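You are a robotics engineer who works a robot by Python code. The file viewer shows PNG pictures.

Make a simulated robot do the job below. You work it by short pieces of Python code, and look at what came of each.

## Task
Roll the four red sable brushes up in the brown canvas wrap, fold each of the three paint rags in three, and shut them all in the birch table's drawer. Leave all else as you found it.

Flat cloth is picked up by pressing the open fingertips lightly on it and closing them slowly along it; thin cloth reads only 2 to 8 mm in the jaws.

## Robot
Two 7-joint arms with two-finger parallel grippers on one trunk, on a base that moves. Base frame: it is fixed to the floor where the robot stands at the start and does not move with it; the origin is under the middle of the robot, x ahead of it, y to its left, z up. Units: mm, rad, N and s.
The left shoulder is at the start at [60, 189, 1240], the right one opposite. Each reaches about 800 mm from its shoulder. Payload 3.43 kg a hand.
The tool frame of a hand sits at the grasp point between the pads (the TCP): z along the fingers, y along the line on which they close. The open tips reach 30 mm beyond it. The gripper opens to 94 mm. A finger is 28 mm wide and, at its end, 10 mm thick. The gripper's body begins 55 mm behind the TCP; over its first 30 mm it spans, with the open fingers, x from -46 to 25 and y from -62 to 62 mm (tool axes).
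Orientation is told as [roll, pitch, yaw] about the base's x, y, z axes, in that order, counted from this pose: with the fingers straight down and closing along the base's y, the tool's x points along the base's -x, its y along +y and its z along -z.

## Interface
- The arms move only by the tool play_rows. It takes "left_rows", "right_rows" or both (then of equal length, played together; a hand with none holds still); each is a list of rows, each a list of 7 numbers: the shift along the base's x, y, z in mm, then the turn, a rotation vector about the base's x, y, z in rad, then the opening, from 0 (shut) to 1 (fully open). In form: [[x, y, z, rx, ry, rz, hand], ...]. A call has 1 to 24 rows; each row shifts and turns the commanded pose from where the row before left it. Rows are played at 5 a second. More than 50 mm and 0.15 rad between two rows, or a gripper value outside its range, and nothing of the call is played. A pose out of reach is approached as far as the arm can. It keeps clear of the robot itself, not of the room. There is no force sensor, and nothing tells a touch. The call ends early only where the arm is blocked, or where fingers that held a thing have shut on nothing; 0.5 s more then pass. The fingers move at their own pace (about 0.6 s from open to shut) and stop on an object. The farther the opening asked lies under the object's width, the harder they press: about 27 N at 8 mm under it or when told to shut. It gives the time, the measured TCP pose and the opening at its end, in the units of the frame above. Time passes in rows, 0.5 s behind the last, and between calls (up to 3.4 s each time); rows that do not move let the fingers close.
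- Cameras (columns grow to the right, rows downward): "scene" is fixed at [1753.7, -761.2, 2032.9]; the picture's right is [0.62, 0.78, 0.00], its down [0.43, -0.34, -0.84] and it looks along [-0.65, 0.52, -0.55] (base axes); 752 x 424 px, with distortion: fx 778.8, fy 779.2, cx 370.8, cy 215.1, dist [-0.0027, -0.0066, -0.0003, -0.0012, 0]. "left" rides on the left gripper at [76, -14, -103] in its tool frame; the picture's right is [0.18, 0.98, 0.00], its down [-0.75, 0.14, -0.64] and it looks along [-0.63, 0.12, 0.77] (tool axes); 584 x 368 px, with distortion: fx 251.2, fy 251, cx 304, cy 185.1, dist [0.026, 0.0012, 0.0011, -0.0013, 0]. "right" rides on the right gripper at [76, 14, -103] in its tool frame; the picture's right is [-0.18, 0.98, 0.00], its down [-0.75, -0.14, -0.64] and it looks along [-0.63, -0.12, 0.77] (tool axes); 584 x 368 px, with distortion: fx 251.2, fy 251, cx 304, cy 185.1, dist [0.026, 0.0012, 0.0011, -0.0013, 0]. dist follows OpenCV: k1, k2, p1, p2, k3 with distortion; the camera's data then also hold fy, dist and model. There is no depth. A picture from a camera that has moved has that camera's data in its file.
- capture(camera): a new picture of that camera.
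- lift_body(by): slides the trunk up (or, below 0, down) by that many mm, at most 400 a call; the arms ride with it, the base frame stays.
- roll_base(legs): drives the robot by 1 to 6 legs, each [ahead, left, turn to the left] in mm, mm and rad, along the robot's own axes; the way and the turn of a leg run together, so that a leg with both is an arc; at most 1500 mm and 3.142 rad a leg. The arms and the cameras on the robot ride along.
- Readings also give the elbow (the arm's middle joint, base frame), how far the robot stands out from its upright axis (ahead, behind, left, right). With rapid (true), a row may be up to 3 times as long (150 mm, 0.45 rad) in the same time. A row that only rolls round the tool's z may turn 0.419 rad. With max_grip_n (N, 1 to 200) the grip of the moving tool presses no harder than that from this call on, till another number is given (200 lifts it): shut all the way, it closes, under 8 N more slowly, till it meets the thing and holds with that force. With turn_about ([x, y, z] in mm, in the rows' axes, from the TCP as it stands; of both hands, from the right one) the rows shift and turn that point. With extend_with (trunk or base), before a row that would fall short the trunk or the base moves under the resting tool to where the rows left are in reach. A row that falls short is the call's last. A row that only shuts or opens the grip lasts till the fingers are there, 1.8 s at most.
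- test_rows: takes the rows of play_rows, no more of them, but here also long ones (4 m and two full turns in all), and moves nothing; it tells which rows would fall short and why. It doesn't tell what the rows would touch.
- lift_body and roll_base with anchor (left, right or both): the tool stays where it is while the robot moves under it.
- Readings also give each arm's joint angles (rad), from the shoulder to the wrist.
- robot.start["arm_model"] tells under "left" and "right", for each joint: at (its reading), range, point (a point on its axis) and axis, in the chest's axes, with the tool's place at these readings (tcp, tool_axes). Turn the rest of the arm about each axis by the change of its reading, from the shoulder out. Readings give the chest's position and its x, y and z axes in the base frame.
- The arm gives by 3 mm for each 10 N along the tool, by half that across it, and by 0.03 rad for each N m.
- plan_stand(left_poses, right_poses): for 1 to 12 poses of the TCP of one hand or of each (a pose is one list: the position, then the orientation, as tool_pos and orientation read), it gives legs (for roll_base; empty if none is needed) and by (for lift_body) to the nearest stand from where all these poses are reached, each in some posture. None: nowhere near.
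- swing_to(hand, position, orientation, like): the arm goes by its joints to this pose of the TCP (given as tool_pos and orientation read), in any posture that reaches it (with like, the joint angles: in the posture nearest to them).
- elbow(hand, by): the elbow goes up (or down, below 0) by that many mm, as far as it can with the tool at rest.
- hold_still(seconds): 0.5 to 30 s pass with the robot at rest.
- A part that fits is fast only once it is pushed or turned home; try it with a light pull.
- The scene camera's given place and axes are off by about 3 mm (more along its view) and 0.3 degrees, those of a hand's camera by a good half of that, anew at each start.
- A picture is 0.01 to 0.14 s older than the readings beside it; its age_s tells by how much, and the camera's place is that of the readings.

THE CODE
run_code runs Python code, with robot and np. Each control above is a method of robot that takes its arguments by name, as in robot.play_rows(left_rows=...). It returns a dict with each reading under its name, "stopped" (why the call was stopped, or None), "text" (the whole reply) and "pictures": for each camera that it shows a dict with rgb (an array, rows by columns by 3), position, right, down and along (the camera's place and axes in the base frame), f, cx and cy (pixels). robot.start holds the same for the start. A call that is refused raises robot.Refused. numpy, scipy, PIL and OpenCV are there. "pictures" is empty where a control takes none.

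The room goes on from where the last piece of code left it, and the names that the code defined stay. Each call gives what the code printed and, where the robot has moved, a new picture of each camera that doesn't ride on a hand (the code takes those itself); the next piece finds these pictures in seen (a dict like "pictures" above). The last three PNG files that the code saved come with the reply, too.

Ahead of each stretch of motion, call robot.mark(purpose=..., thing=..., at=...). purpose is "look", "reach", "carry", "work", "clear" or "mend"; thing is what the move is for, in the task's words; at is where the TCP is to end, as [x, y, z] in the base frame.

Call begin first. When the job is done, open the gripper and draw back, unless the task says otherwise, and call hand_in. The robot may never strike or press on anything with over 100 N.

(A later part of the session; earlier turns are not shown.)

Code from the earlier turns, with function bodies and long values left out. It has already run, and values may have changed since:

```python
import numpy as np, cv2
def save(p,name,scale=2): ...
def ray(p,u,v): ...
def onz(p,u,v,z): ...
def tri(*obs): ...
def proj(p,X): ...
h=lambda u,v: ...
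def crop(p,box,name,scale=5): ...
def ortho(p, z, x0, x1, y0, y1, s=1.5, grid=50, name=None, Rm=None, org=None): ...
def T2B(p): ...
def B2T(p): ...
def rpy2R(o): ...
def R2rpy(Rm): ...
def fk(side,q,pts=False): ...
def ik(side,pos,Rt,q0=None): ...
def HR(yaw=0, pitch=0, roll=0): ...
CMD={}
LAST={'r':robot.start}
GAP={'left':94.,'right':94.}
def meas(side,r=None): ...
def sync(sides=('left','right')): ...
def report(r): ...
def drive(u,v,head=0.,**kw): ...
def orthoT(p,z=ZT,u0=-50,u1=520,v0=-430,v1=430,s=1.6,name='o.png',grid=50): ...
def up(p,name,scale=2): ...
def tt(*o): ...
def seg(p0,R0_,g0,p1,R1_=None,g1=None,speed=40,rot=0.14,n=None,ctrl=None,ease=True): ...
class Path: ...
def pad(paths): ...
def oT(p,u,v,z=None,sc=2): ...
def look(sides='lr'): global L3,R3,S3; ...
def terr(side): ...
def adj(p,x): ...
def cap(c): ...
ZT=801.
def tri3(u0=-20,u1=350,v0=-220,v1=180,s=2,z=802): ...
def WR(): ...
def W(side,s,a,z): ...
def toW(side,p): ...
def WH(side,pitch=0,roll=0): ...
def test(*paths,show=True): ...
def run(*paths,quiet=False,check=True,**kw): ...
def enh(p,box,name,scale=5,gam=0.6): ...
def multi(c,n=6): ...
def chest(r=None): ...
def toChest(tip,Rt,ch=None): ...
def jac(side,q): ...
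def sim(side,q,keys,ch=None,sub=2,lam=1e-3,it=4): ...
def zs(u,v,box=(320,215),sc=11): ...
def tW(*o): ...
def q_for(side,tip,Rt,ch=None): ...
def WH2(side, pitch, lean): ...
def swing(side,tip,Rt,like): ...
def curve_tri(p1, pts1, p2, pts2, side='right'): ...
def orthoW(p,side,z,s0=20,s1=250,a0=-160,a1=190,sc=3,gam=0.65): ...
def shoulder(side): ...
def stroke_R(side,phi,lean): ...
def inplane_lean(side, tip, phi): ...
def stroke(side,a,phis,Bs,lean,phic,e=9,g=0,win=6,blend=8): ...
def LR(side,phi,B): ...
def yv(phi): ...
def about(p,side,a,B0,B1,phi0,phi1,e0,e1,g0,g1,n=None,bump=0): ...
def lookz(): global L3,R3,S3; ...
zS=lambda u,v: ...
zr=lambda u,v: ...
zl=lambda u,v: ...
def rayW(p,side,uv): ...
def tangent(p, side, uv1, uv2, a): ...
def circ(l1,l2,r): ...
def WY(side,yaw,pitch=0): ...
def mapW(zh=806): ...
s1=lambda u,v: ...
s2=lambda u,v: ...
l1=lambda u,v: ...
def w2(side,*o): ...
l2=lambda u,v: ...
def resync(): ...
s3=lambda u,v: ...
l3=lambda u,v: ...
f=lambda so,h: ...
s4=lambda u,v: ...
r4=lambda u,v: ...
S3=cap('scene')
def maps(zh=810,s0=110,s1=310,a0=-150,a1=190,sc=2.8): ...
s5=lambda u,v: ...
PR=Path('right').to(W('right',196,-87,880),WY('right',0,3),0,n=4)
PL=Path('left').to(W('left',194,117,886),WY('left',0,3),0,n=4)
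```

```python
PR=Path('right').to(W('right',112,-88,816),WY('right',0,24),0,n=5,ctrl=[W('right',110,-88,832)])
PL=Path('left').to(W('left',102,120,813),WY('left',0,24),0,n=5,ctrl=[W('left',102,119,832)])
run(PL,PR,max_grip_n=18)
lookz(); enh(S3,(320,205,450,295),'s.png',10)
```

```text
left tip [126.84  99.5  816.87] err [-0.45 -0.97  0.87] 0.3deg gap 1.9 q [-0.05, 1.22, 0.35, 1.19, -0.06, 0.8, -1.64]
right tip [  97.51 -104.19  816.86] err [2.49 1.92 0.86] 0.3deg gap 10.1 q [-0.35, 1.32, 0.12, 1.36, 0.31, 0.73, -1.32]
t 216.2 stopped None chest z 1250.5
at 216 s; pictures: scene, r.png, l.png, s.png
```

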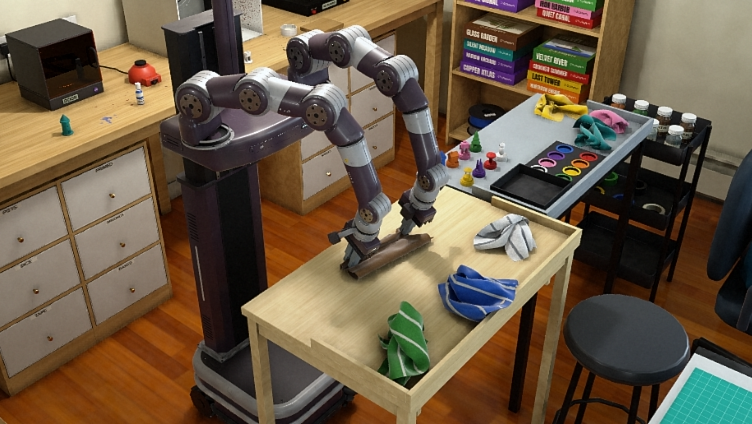

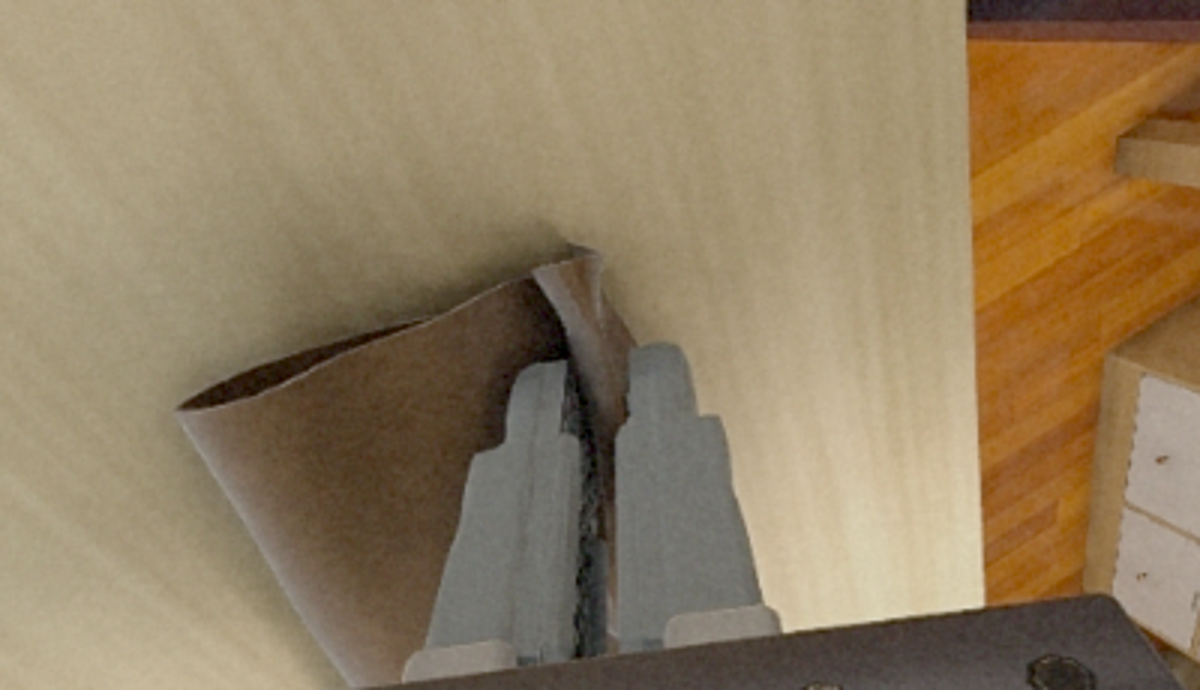

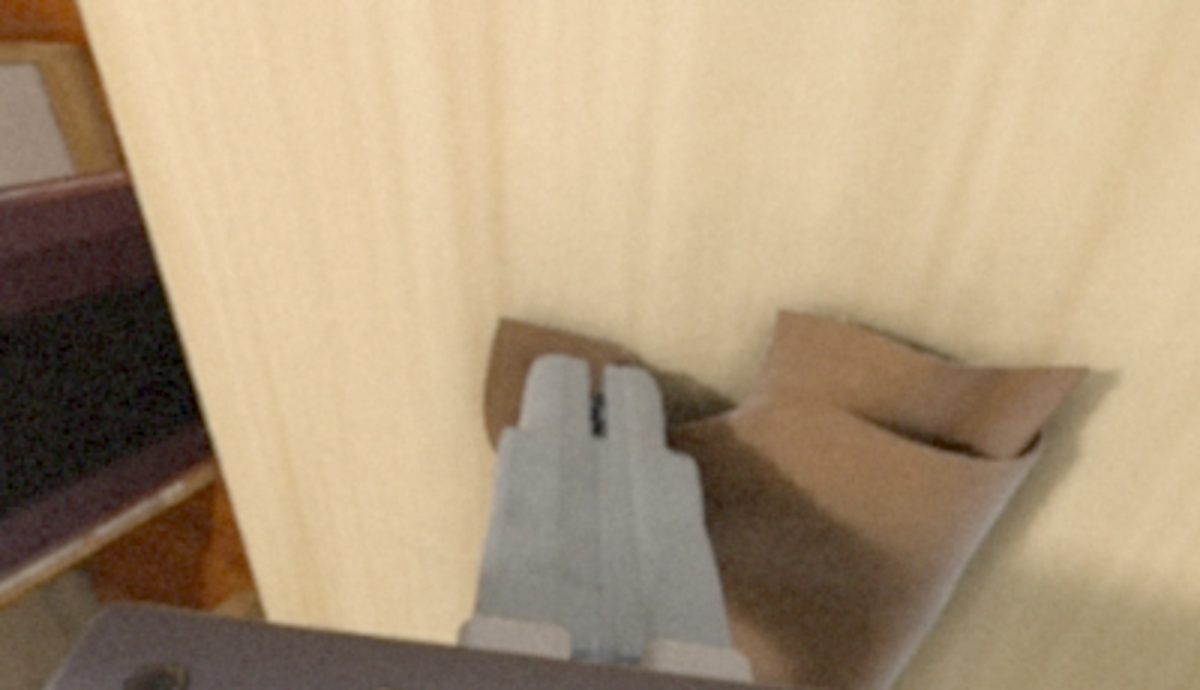

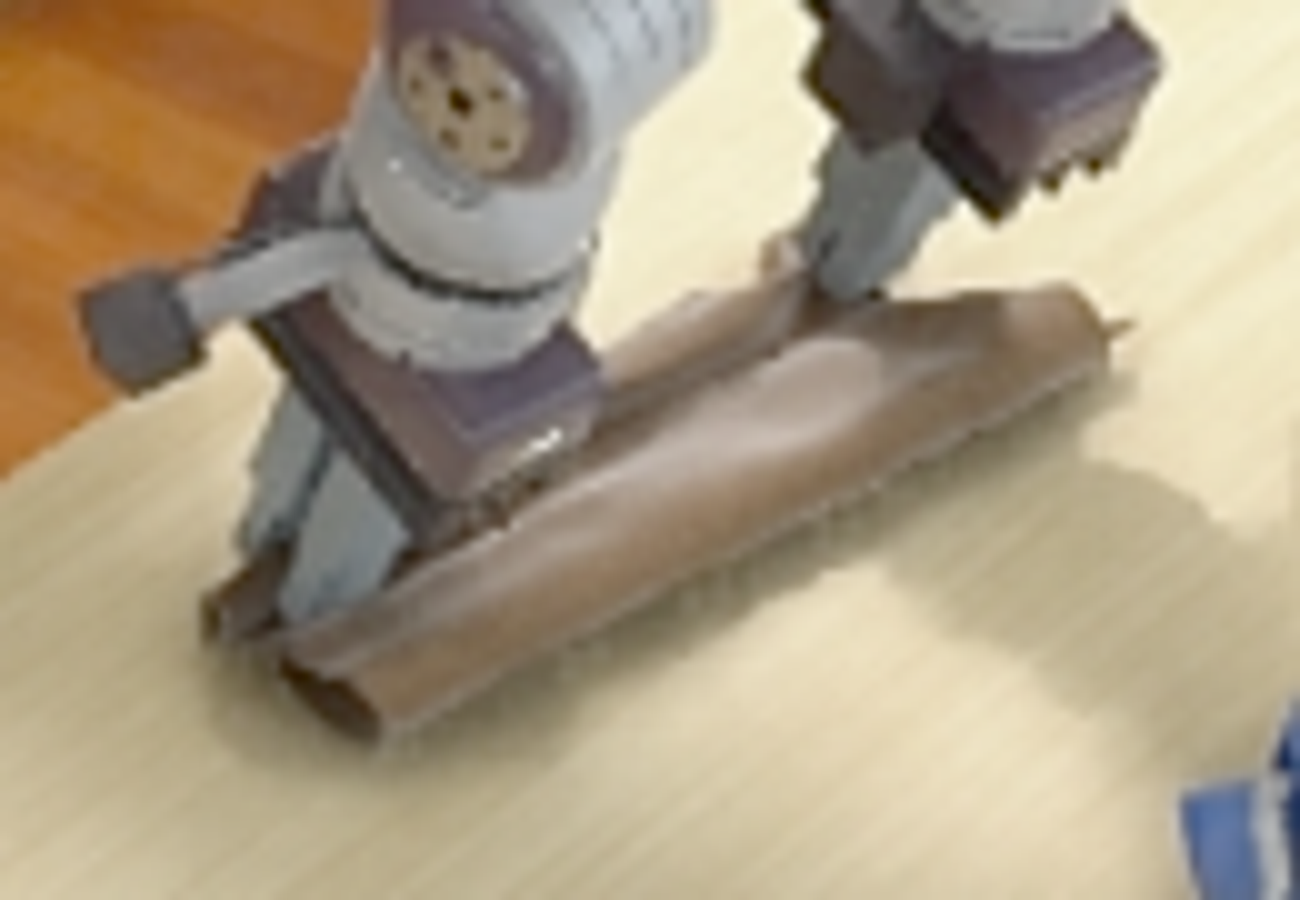

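```python
robot.mark(purpose='clear',thing='brown canvas wrap',at=T2B(W('right',150,-36,890)).tolist())
PR=Path('right').to(W('right',111,-88,806),WY('right',0,5),0,n=4).to(W('right',100,-88,806),None,32,n=4,ease=False).wait(1).to(W('right',102,-86,840),None,34,n=3).to(W('right',155,-36,860),WY('right',0,0),60,n=5,ctrl=[W('right',115,-75,862)])
PL=Path('left').to(W('left',103,120,799.6),WY('left',0,0),0,n=4).to(W('left',87,120,799.4),None,34,n=4,ease=False).wait(1).to(W('left',90,118,838),None,34,n=3).to(W('left',155,82,860),None,60,n=5,ctrl=[W('left',110,110,862)])
print(np.round(sim('right',LAST['r']['right_joint angles'],PR.k),2)[[3,7,11,-1]]); print(np.round(sim('left',LAST['r']['left_joint angles'],PL.k),2)[[3,7,11,-1]])
run(PL,PR,max_grip_n=18)
lookz(); enh(S3,(320,205,450,295),'s.png',10)
```

```text
[[-0.45  1.16  0.25  1.62  0.27  0.19 -1.21  0.  ]
 [-0.47  1.14  0.27  1.64  0.32  0.16 -1.25  0.  ]
 [-0.47  1.05  0.25  1.73  0.27  0.19 -1.19  0.  ]
 [-0.52  1.11  0.12  1.58 -0.    0.32 -0.88  0.  ]]
[[-0.02  0.98  0.59  1.48  0.01  0.09 -1.74  0.  ]
 [-0.01  0.96  0.62  1.52  0.03  0.04 -1.76  0.  ]
 [-0.02  0.83  0.61  1.61  0.01  0.08 -1.74  0.  ]
 [-0.13  0.89  0.49  1.47  0.    0.29 -1.62  0.  ]]
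left tip [172.05  52.94 863.3 ] err [-0.83 -0.9   0.3 ] 0.3deg gap 59.5 q [-0.14, 0.88, 0.5, 1.47, -0.01, 0.29, -1.59]
right tip [148.66 -60.16 860.1 ] err [2.27 2.21 0.1 ] 0.2deg gap 60.2 q [-0.52, 1.1, 0.15, 1.56, -0.01, 0.33, -0.87]
t 220.0 stopped None chest z 1250.5
at 220 s; pictures: scene, r.png, l.png, s.png
```

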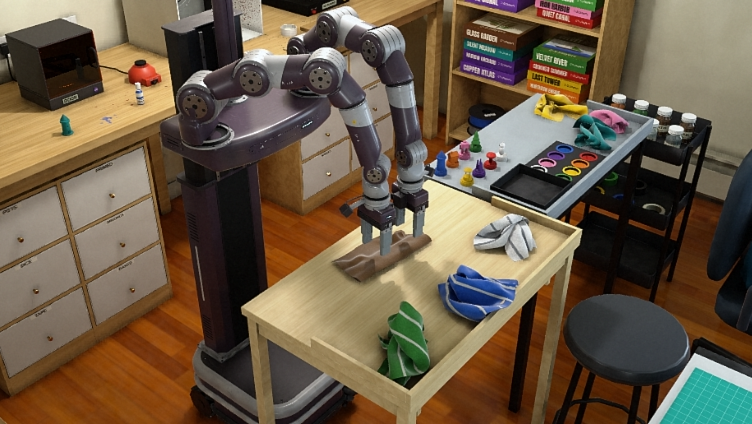

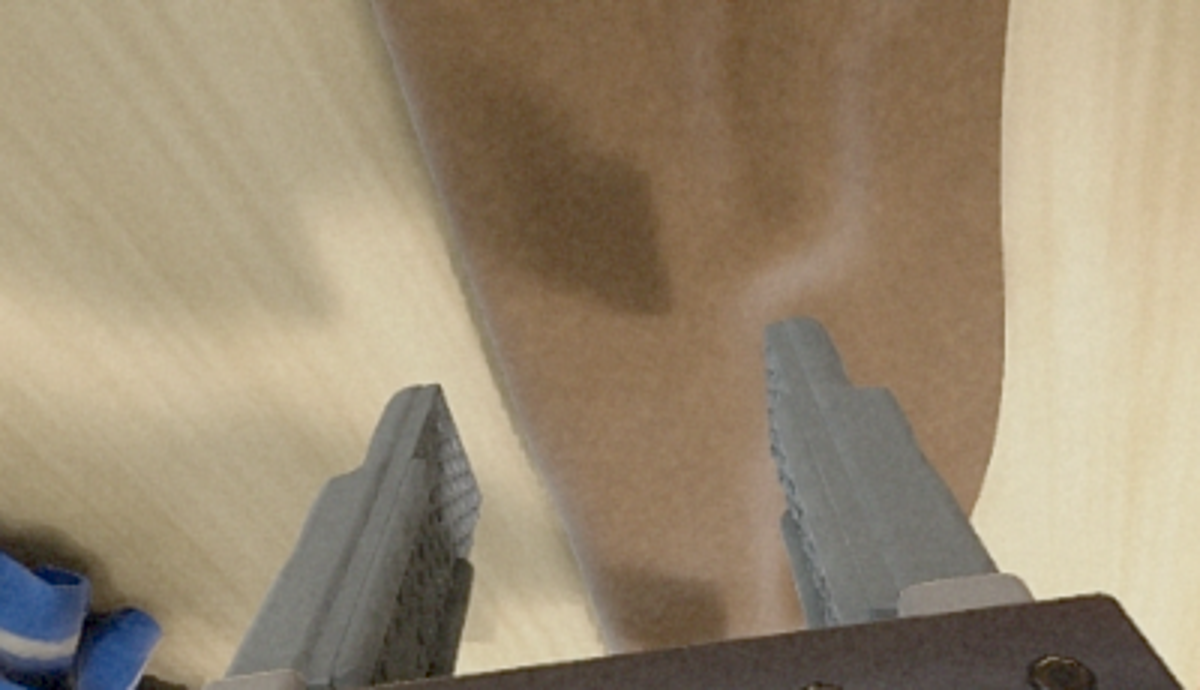

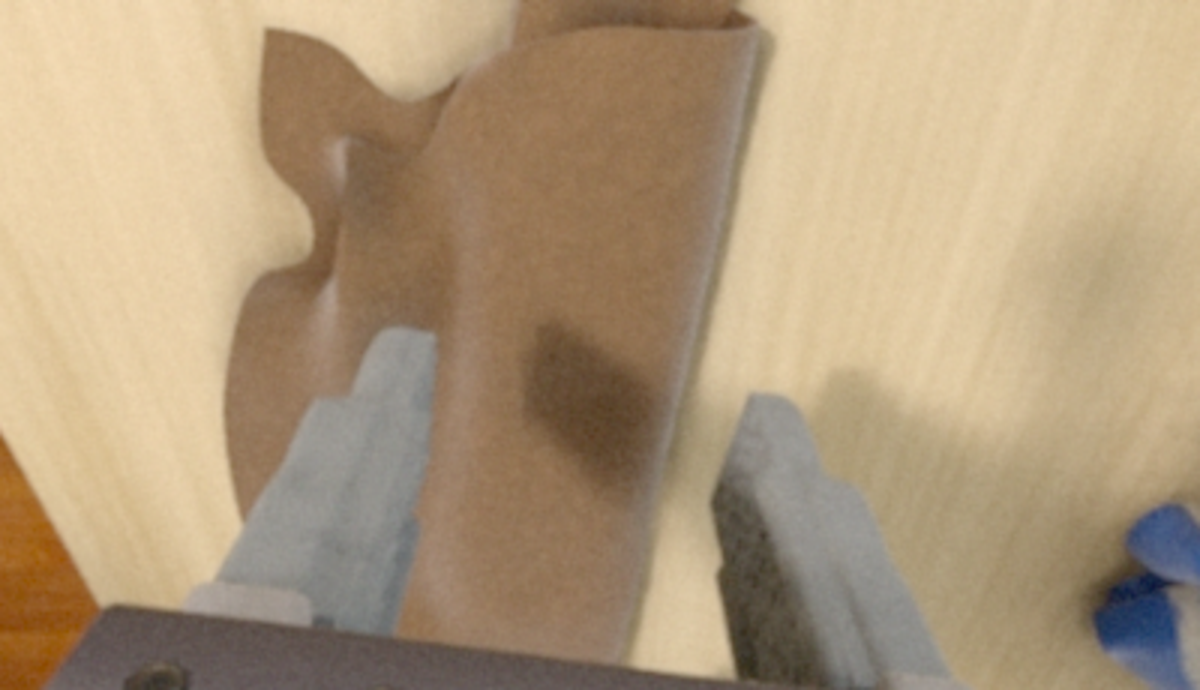

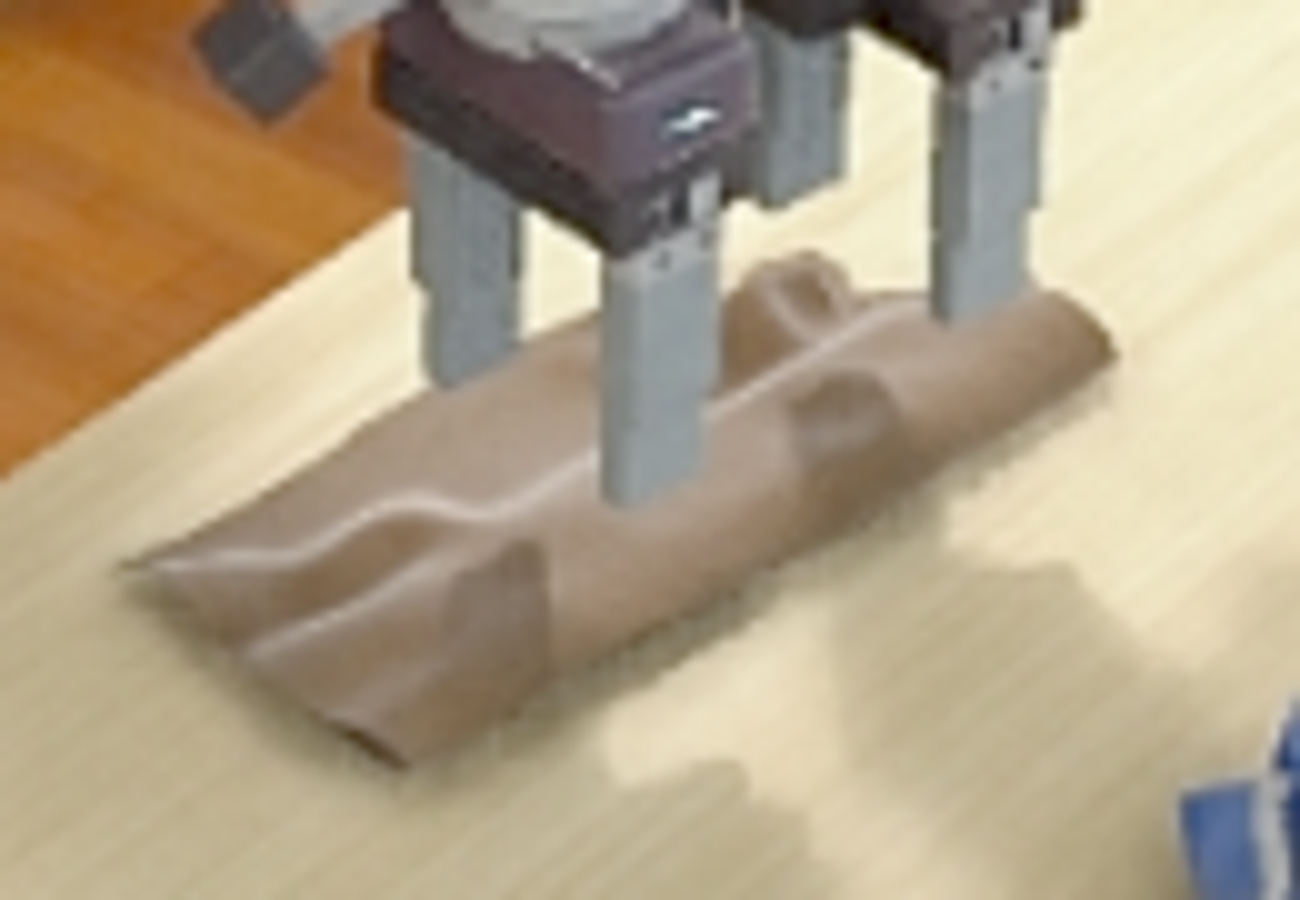

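```python
maps(810,30,230,-160,190)
```

```text
at 220 s; pictures: o.png
```

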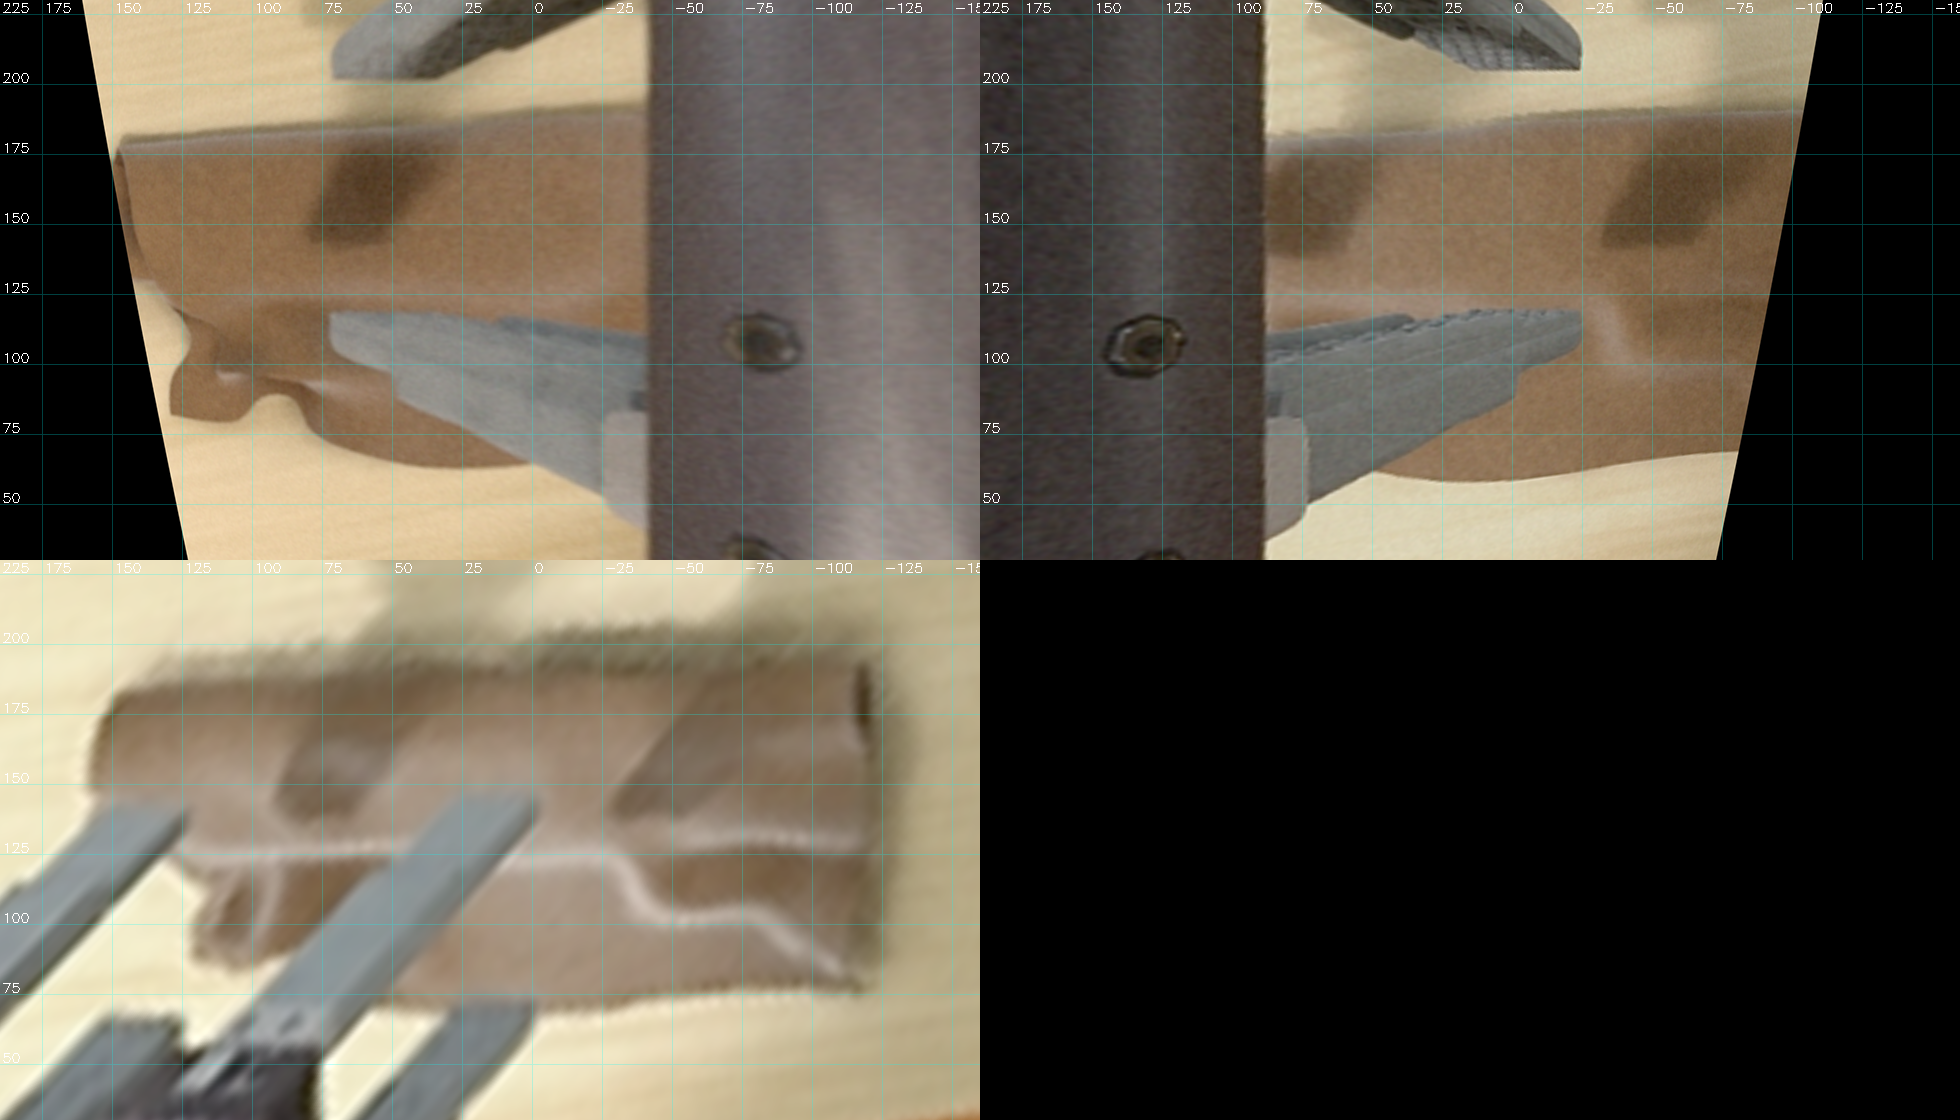

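```python
def resync():
    for s in ('left','right'):
        p,Rt=meas(s); CMD[s]=(p-[0,0,1.0],CMD[s][1])
resync()
robot.mark(purpose='reach',thing='the roll (brushes in the brown canvas wrap)',at=T2B(W('right',150,-34,832)).tolist())
PR=Path('right').to(W('right',157,-34,825),None,72,n=3).to(W('right',157,-34,802),n=3)
PL=Path('left').to(W('left',155,82,825),None,70,n=3).to(W('left',155,82,801),n=3)
run(PL,PR,max_grip_n=5)
lookz(); enh(S3,(320,205,450,295),'s.png',10)
```

```text
left tip [173.03  53.97 804.7 ] err [0.14 0.13 0.7 ] 0.3deg gap 70.6 q [-0.14, 1.06, 0.5, 1.33, -0.0, 0.24, -1.61]
right tip [148.67 -61.25 803.3 ] err [-0.04 -0.5   1.3 ] 0.2deg gap 72.2 q [-0.52, 1.26, 0.16, 1.43, -0.01, 0.29, -0.87]
t 221.7 stopped None chest z 1250.5
at 222 s; pictures: scene, r.png, l.png, s.png
```

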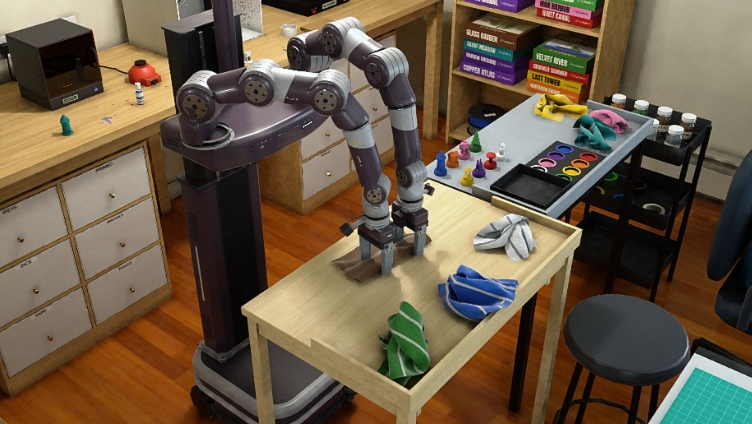

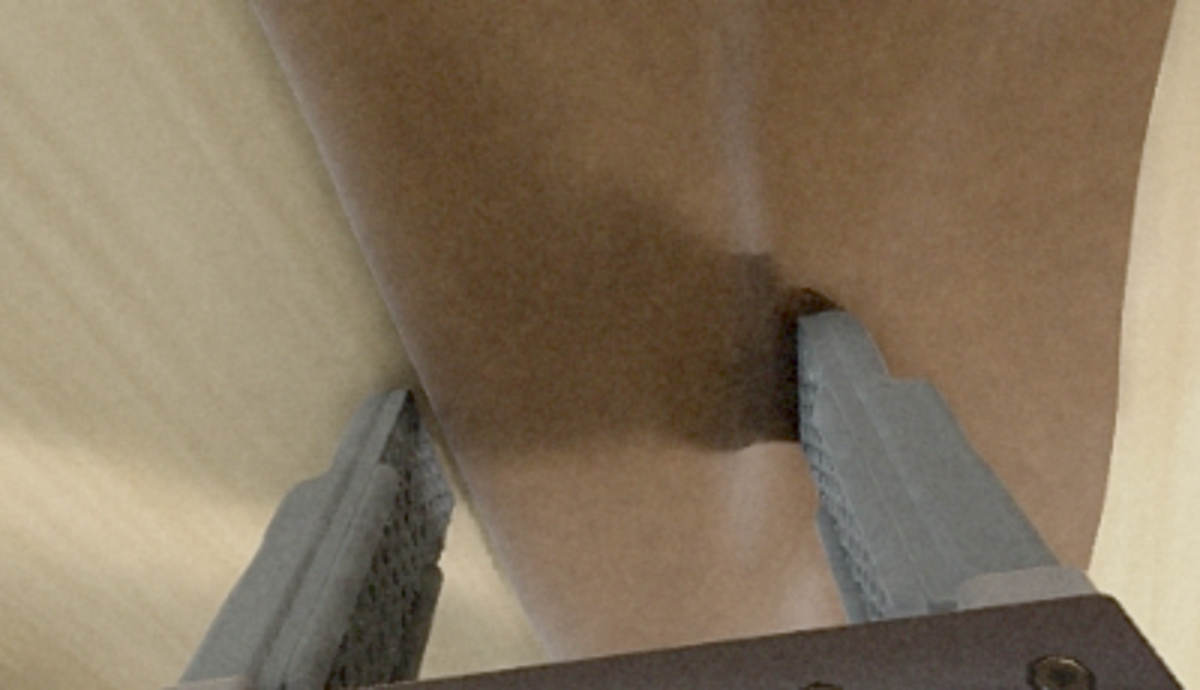

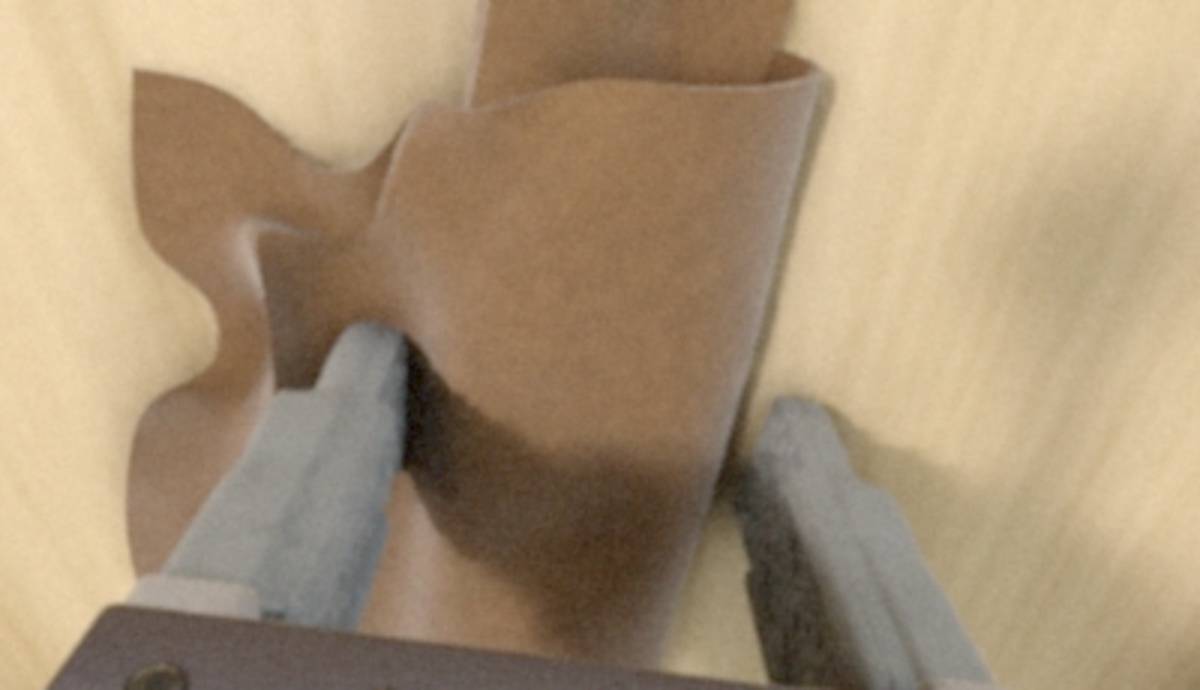

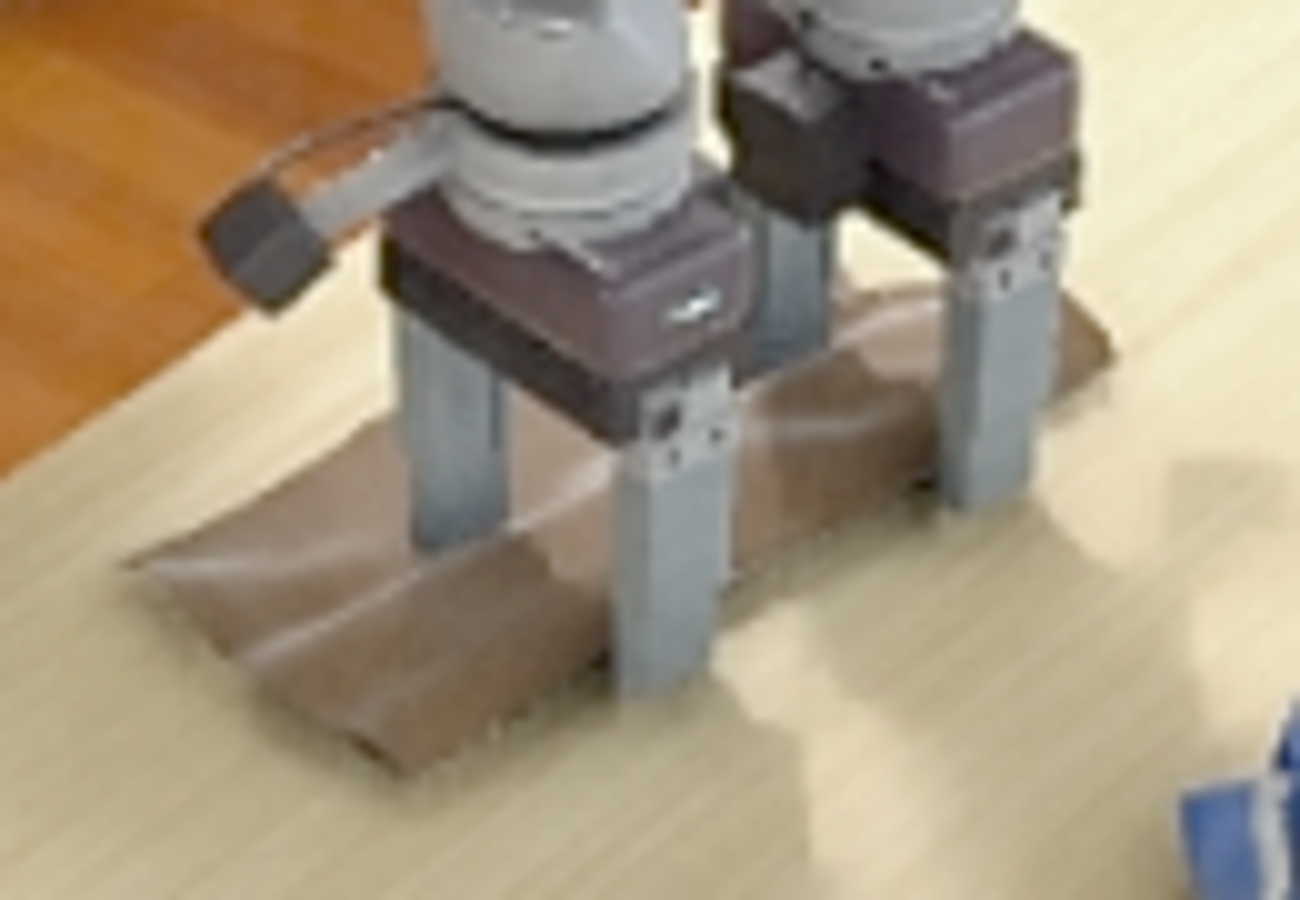

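```python
import inspect
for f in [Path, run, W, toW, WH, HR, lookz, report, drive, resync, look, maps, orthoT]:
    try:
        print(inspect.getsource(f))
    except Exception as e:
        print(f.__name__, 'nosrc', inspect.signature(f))
lookz()
print(CMD, GAP)
```

```text
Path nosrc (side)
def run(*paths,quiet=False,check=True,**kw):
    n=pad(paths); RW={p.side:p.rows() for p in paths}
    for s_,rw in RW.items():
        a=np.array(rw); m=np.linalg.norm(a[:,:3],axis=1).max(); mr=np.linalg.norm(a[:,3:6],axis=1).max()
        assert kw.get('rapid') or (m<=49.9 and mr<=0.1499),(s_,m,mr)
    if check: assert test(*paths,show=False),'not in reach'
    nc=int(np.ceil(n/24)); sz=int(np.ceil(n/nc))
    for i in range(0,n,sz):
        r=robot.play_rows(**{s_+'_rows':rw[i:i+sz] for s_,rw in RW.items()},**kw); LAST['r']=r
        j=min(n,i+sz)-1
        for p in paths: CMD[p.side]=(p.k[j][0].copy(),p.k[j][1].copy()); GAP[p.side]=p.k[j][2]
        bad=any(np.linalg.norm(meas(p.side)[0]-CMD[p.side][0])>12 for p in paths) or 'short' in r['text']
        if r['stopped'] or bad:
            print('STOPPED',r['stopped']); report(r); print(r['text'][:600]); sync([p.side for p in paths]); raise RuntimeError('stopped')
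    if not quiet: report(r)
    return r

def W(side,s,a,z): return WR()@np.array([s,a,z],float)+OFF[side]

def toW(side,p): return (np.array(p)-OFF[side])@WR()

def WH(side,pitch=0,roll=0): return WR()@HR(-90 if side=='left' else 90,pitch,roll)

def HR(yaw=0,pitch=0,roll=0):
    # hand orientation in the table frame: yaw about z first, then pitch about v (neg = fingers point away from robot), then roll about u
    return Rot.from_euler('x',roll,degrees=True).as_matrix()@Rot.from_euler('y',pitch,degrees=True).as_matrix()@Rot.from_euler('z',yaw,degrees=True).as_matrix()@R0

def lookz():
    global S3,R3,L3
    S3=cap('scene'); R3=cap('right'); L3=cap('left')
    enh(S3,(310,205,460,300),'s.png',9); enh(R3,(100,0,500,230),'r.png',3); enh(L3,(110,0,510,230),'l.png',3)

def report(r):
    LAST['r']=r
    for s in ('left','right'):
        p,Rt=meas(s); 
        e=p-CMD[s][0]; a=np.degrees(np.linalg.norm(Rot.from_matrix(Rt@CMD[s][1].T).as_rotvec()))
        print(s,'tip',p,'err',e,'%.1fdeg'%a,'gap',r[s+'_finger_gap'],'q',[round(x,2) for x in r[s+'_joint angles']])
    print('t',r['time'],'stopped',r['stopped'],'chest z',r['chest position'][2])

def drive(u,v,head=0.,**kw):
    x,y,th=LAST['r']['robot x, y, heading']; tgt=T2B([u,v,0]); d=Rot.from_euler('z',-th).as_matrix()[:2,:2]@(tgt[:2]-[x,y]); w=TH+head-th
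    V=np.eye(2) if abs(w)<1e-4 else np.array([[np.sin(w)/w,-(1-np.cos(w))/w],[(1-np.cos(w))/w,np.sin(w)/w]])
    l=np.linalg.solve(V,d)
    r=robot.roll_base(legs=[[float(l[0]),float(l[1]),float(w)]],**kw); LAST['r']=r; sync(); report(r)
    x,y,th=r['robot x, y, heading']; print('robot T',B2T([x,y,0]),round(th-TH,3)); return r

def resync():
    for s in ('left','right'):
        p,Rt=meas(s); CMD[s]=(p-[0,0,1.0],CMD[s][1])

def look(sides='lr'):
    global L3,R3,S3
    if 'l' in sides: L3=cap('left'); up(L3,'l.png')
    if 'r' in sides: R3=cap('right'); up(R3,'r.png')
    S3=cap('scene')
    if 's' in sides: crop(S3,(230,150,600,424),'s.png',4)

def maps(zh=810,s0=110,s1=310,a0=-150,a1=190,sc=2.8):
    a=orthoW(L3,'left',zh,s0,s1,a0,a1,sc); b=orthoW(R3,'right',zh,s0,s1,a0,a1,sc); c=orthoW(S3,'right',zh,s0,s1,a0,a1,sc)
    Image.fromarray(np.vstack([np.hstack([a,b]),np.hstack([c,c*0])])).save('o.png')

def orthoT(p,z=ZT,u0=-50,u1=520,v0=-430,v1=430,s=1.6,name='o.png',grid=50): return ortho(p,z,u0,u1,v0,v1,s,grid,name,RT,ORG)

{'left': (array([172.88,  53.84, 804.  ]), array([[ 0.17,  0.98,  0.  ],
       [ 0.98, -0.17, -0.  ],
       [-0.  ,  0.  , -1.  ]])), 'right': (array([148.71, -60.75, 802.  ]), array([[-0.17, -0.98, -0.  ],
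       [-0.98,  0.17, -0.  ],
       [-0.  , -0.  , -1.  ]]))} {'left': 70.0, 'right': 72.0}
at 222 s; pictures: s.png, r.png, l.png
```

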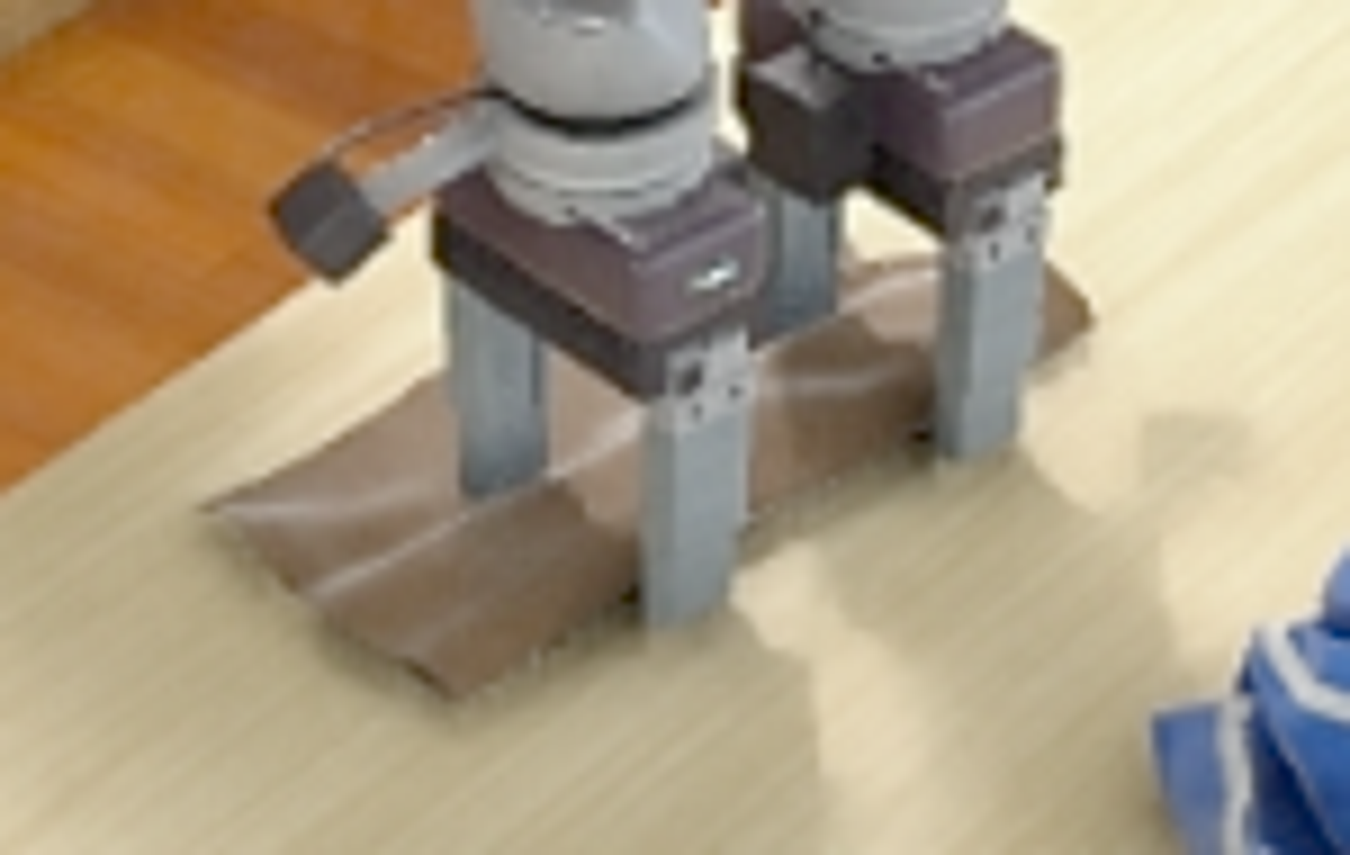

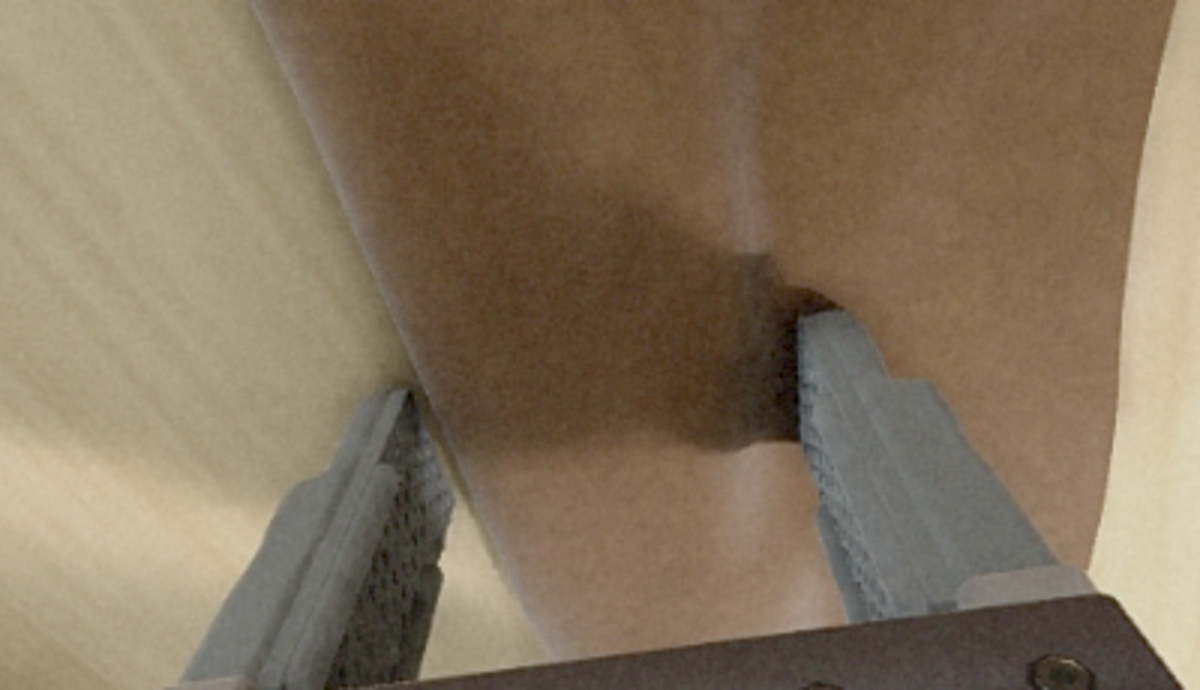

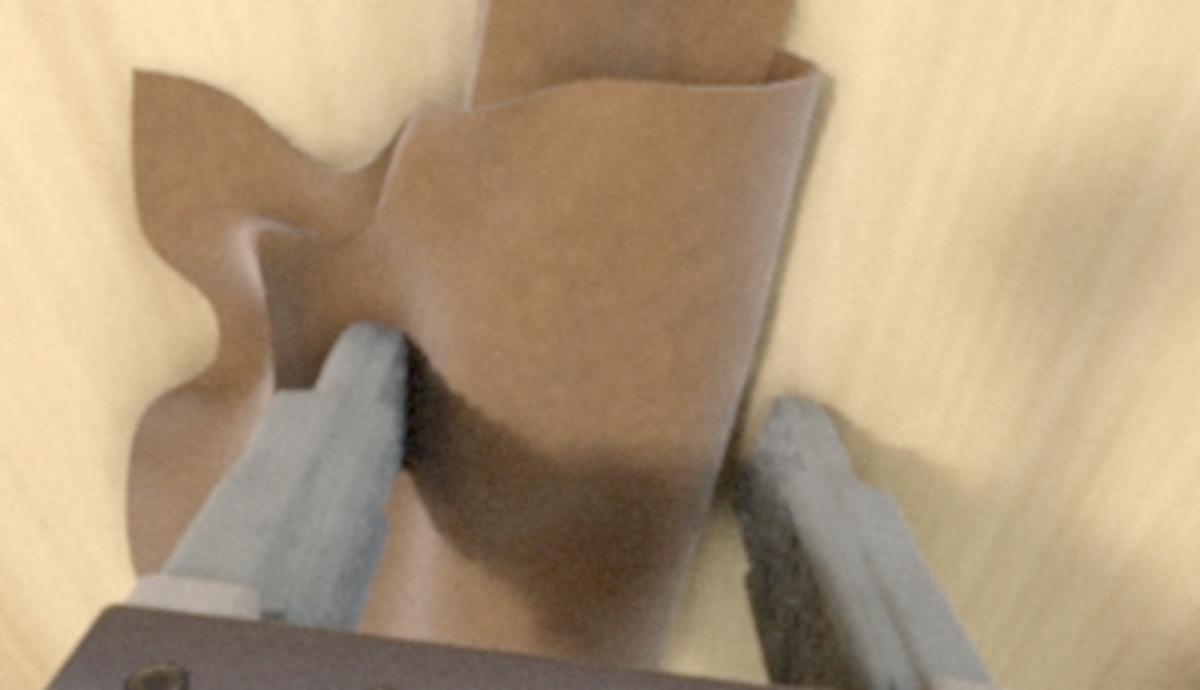

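```python
S3=multi('scene',4) if False else cap('scene')
crop(S3,(230,150,600,424),'s.png',4)
orthoT(S3,ZT,name='o.png')
```

```text
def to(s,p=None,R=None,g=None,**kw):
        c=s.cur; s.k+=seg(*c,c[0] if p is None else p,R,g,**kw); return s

at 222 s; pictures: s.png, o.png
```

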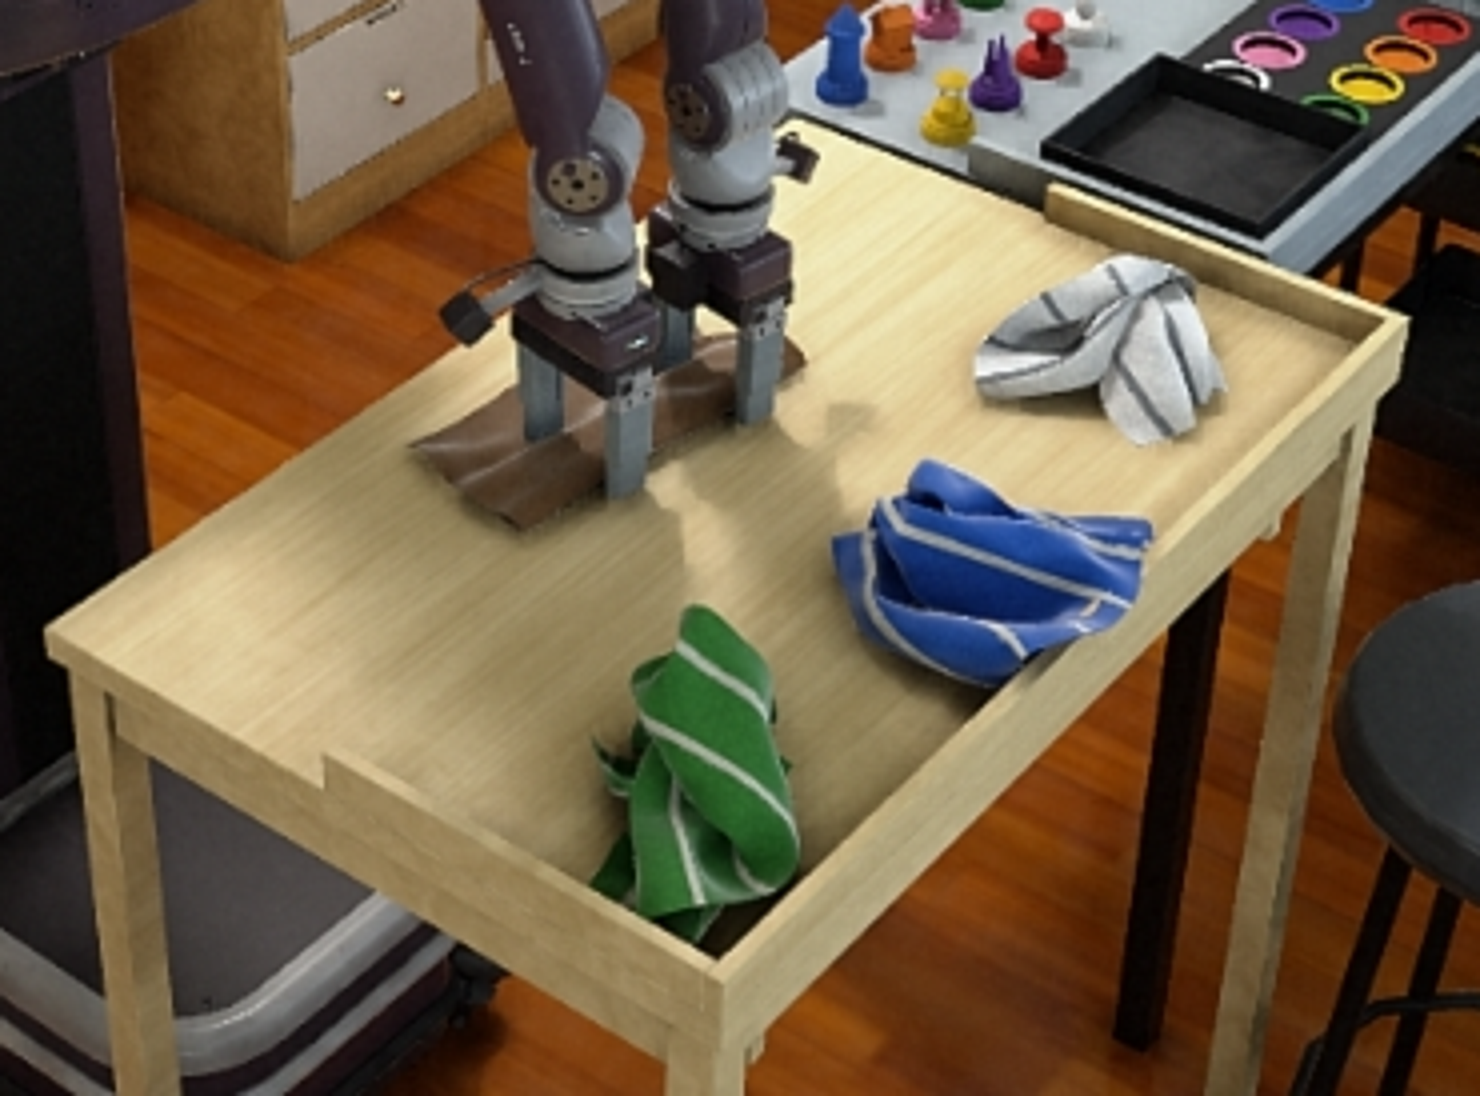

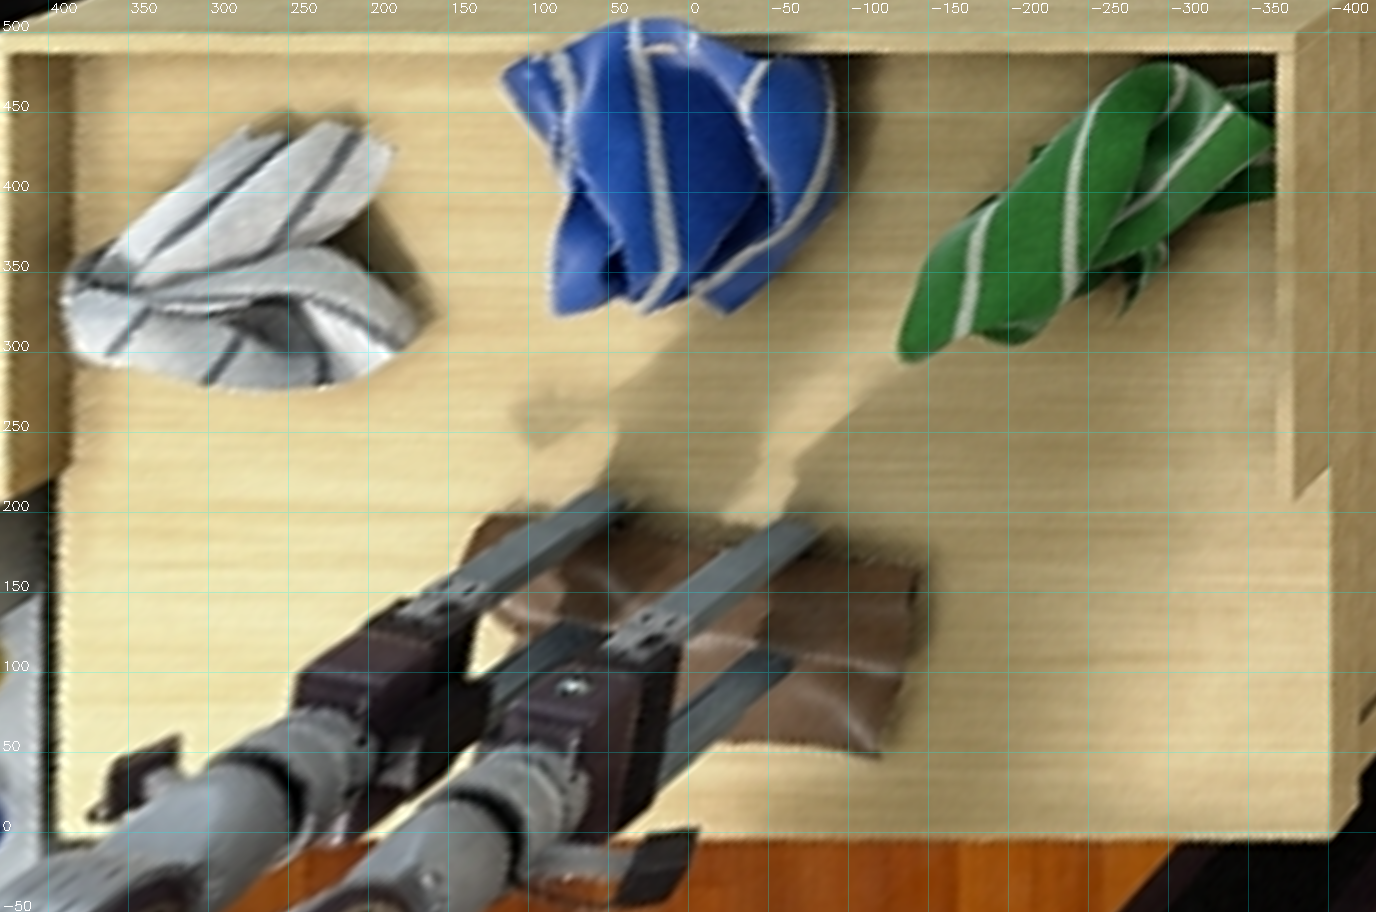

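```python
L=Path('left'); R=Path('right')
L.grip(20,6).wait(2); R.grip(20,6).wait(2)
r=run(L,R,max_grip_n=5)
lookz()
```

```text
left tip [174.04  53.89 805.1 ] err [1.15 0.05 1.1 ] 0.2deg gap 44.9 q [-0.14, 1.06, 0.5, 1.33, 0.0, 0.25, -1.61]
right tip [148.22 -61.91 803.1 ] err [-0.49 -1.16  1.1 ] 0.2deg gap 45.1 q [-0.51, 1.26, 0.17, 1.43, 0.0, 0.29, -0.89]
t 225.4 stopped None chest z 1250.5
at 225 s; pictures: scene, s.png, r.png, l.png
```

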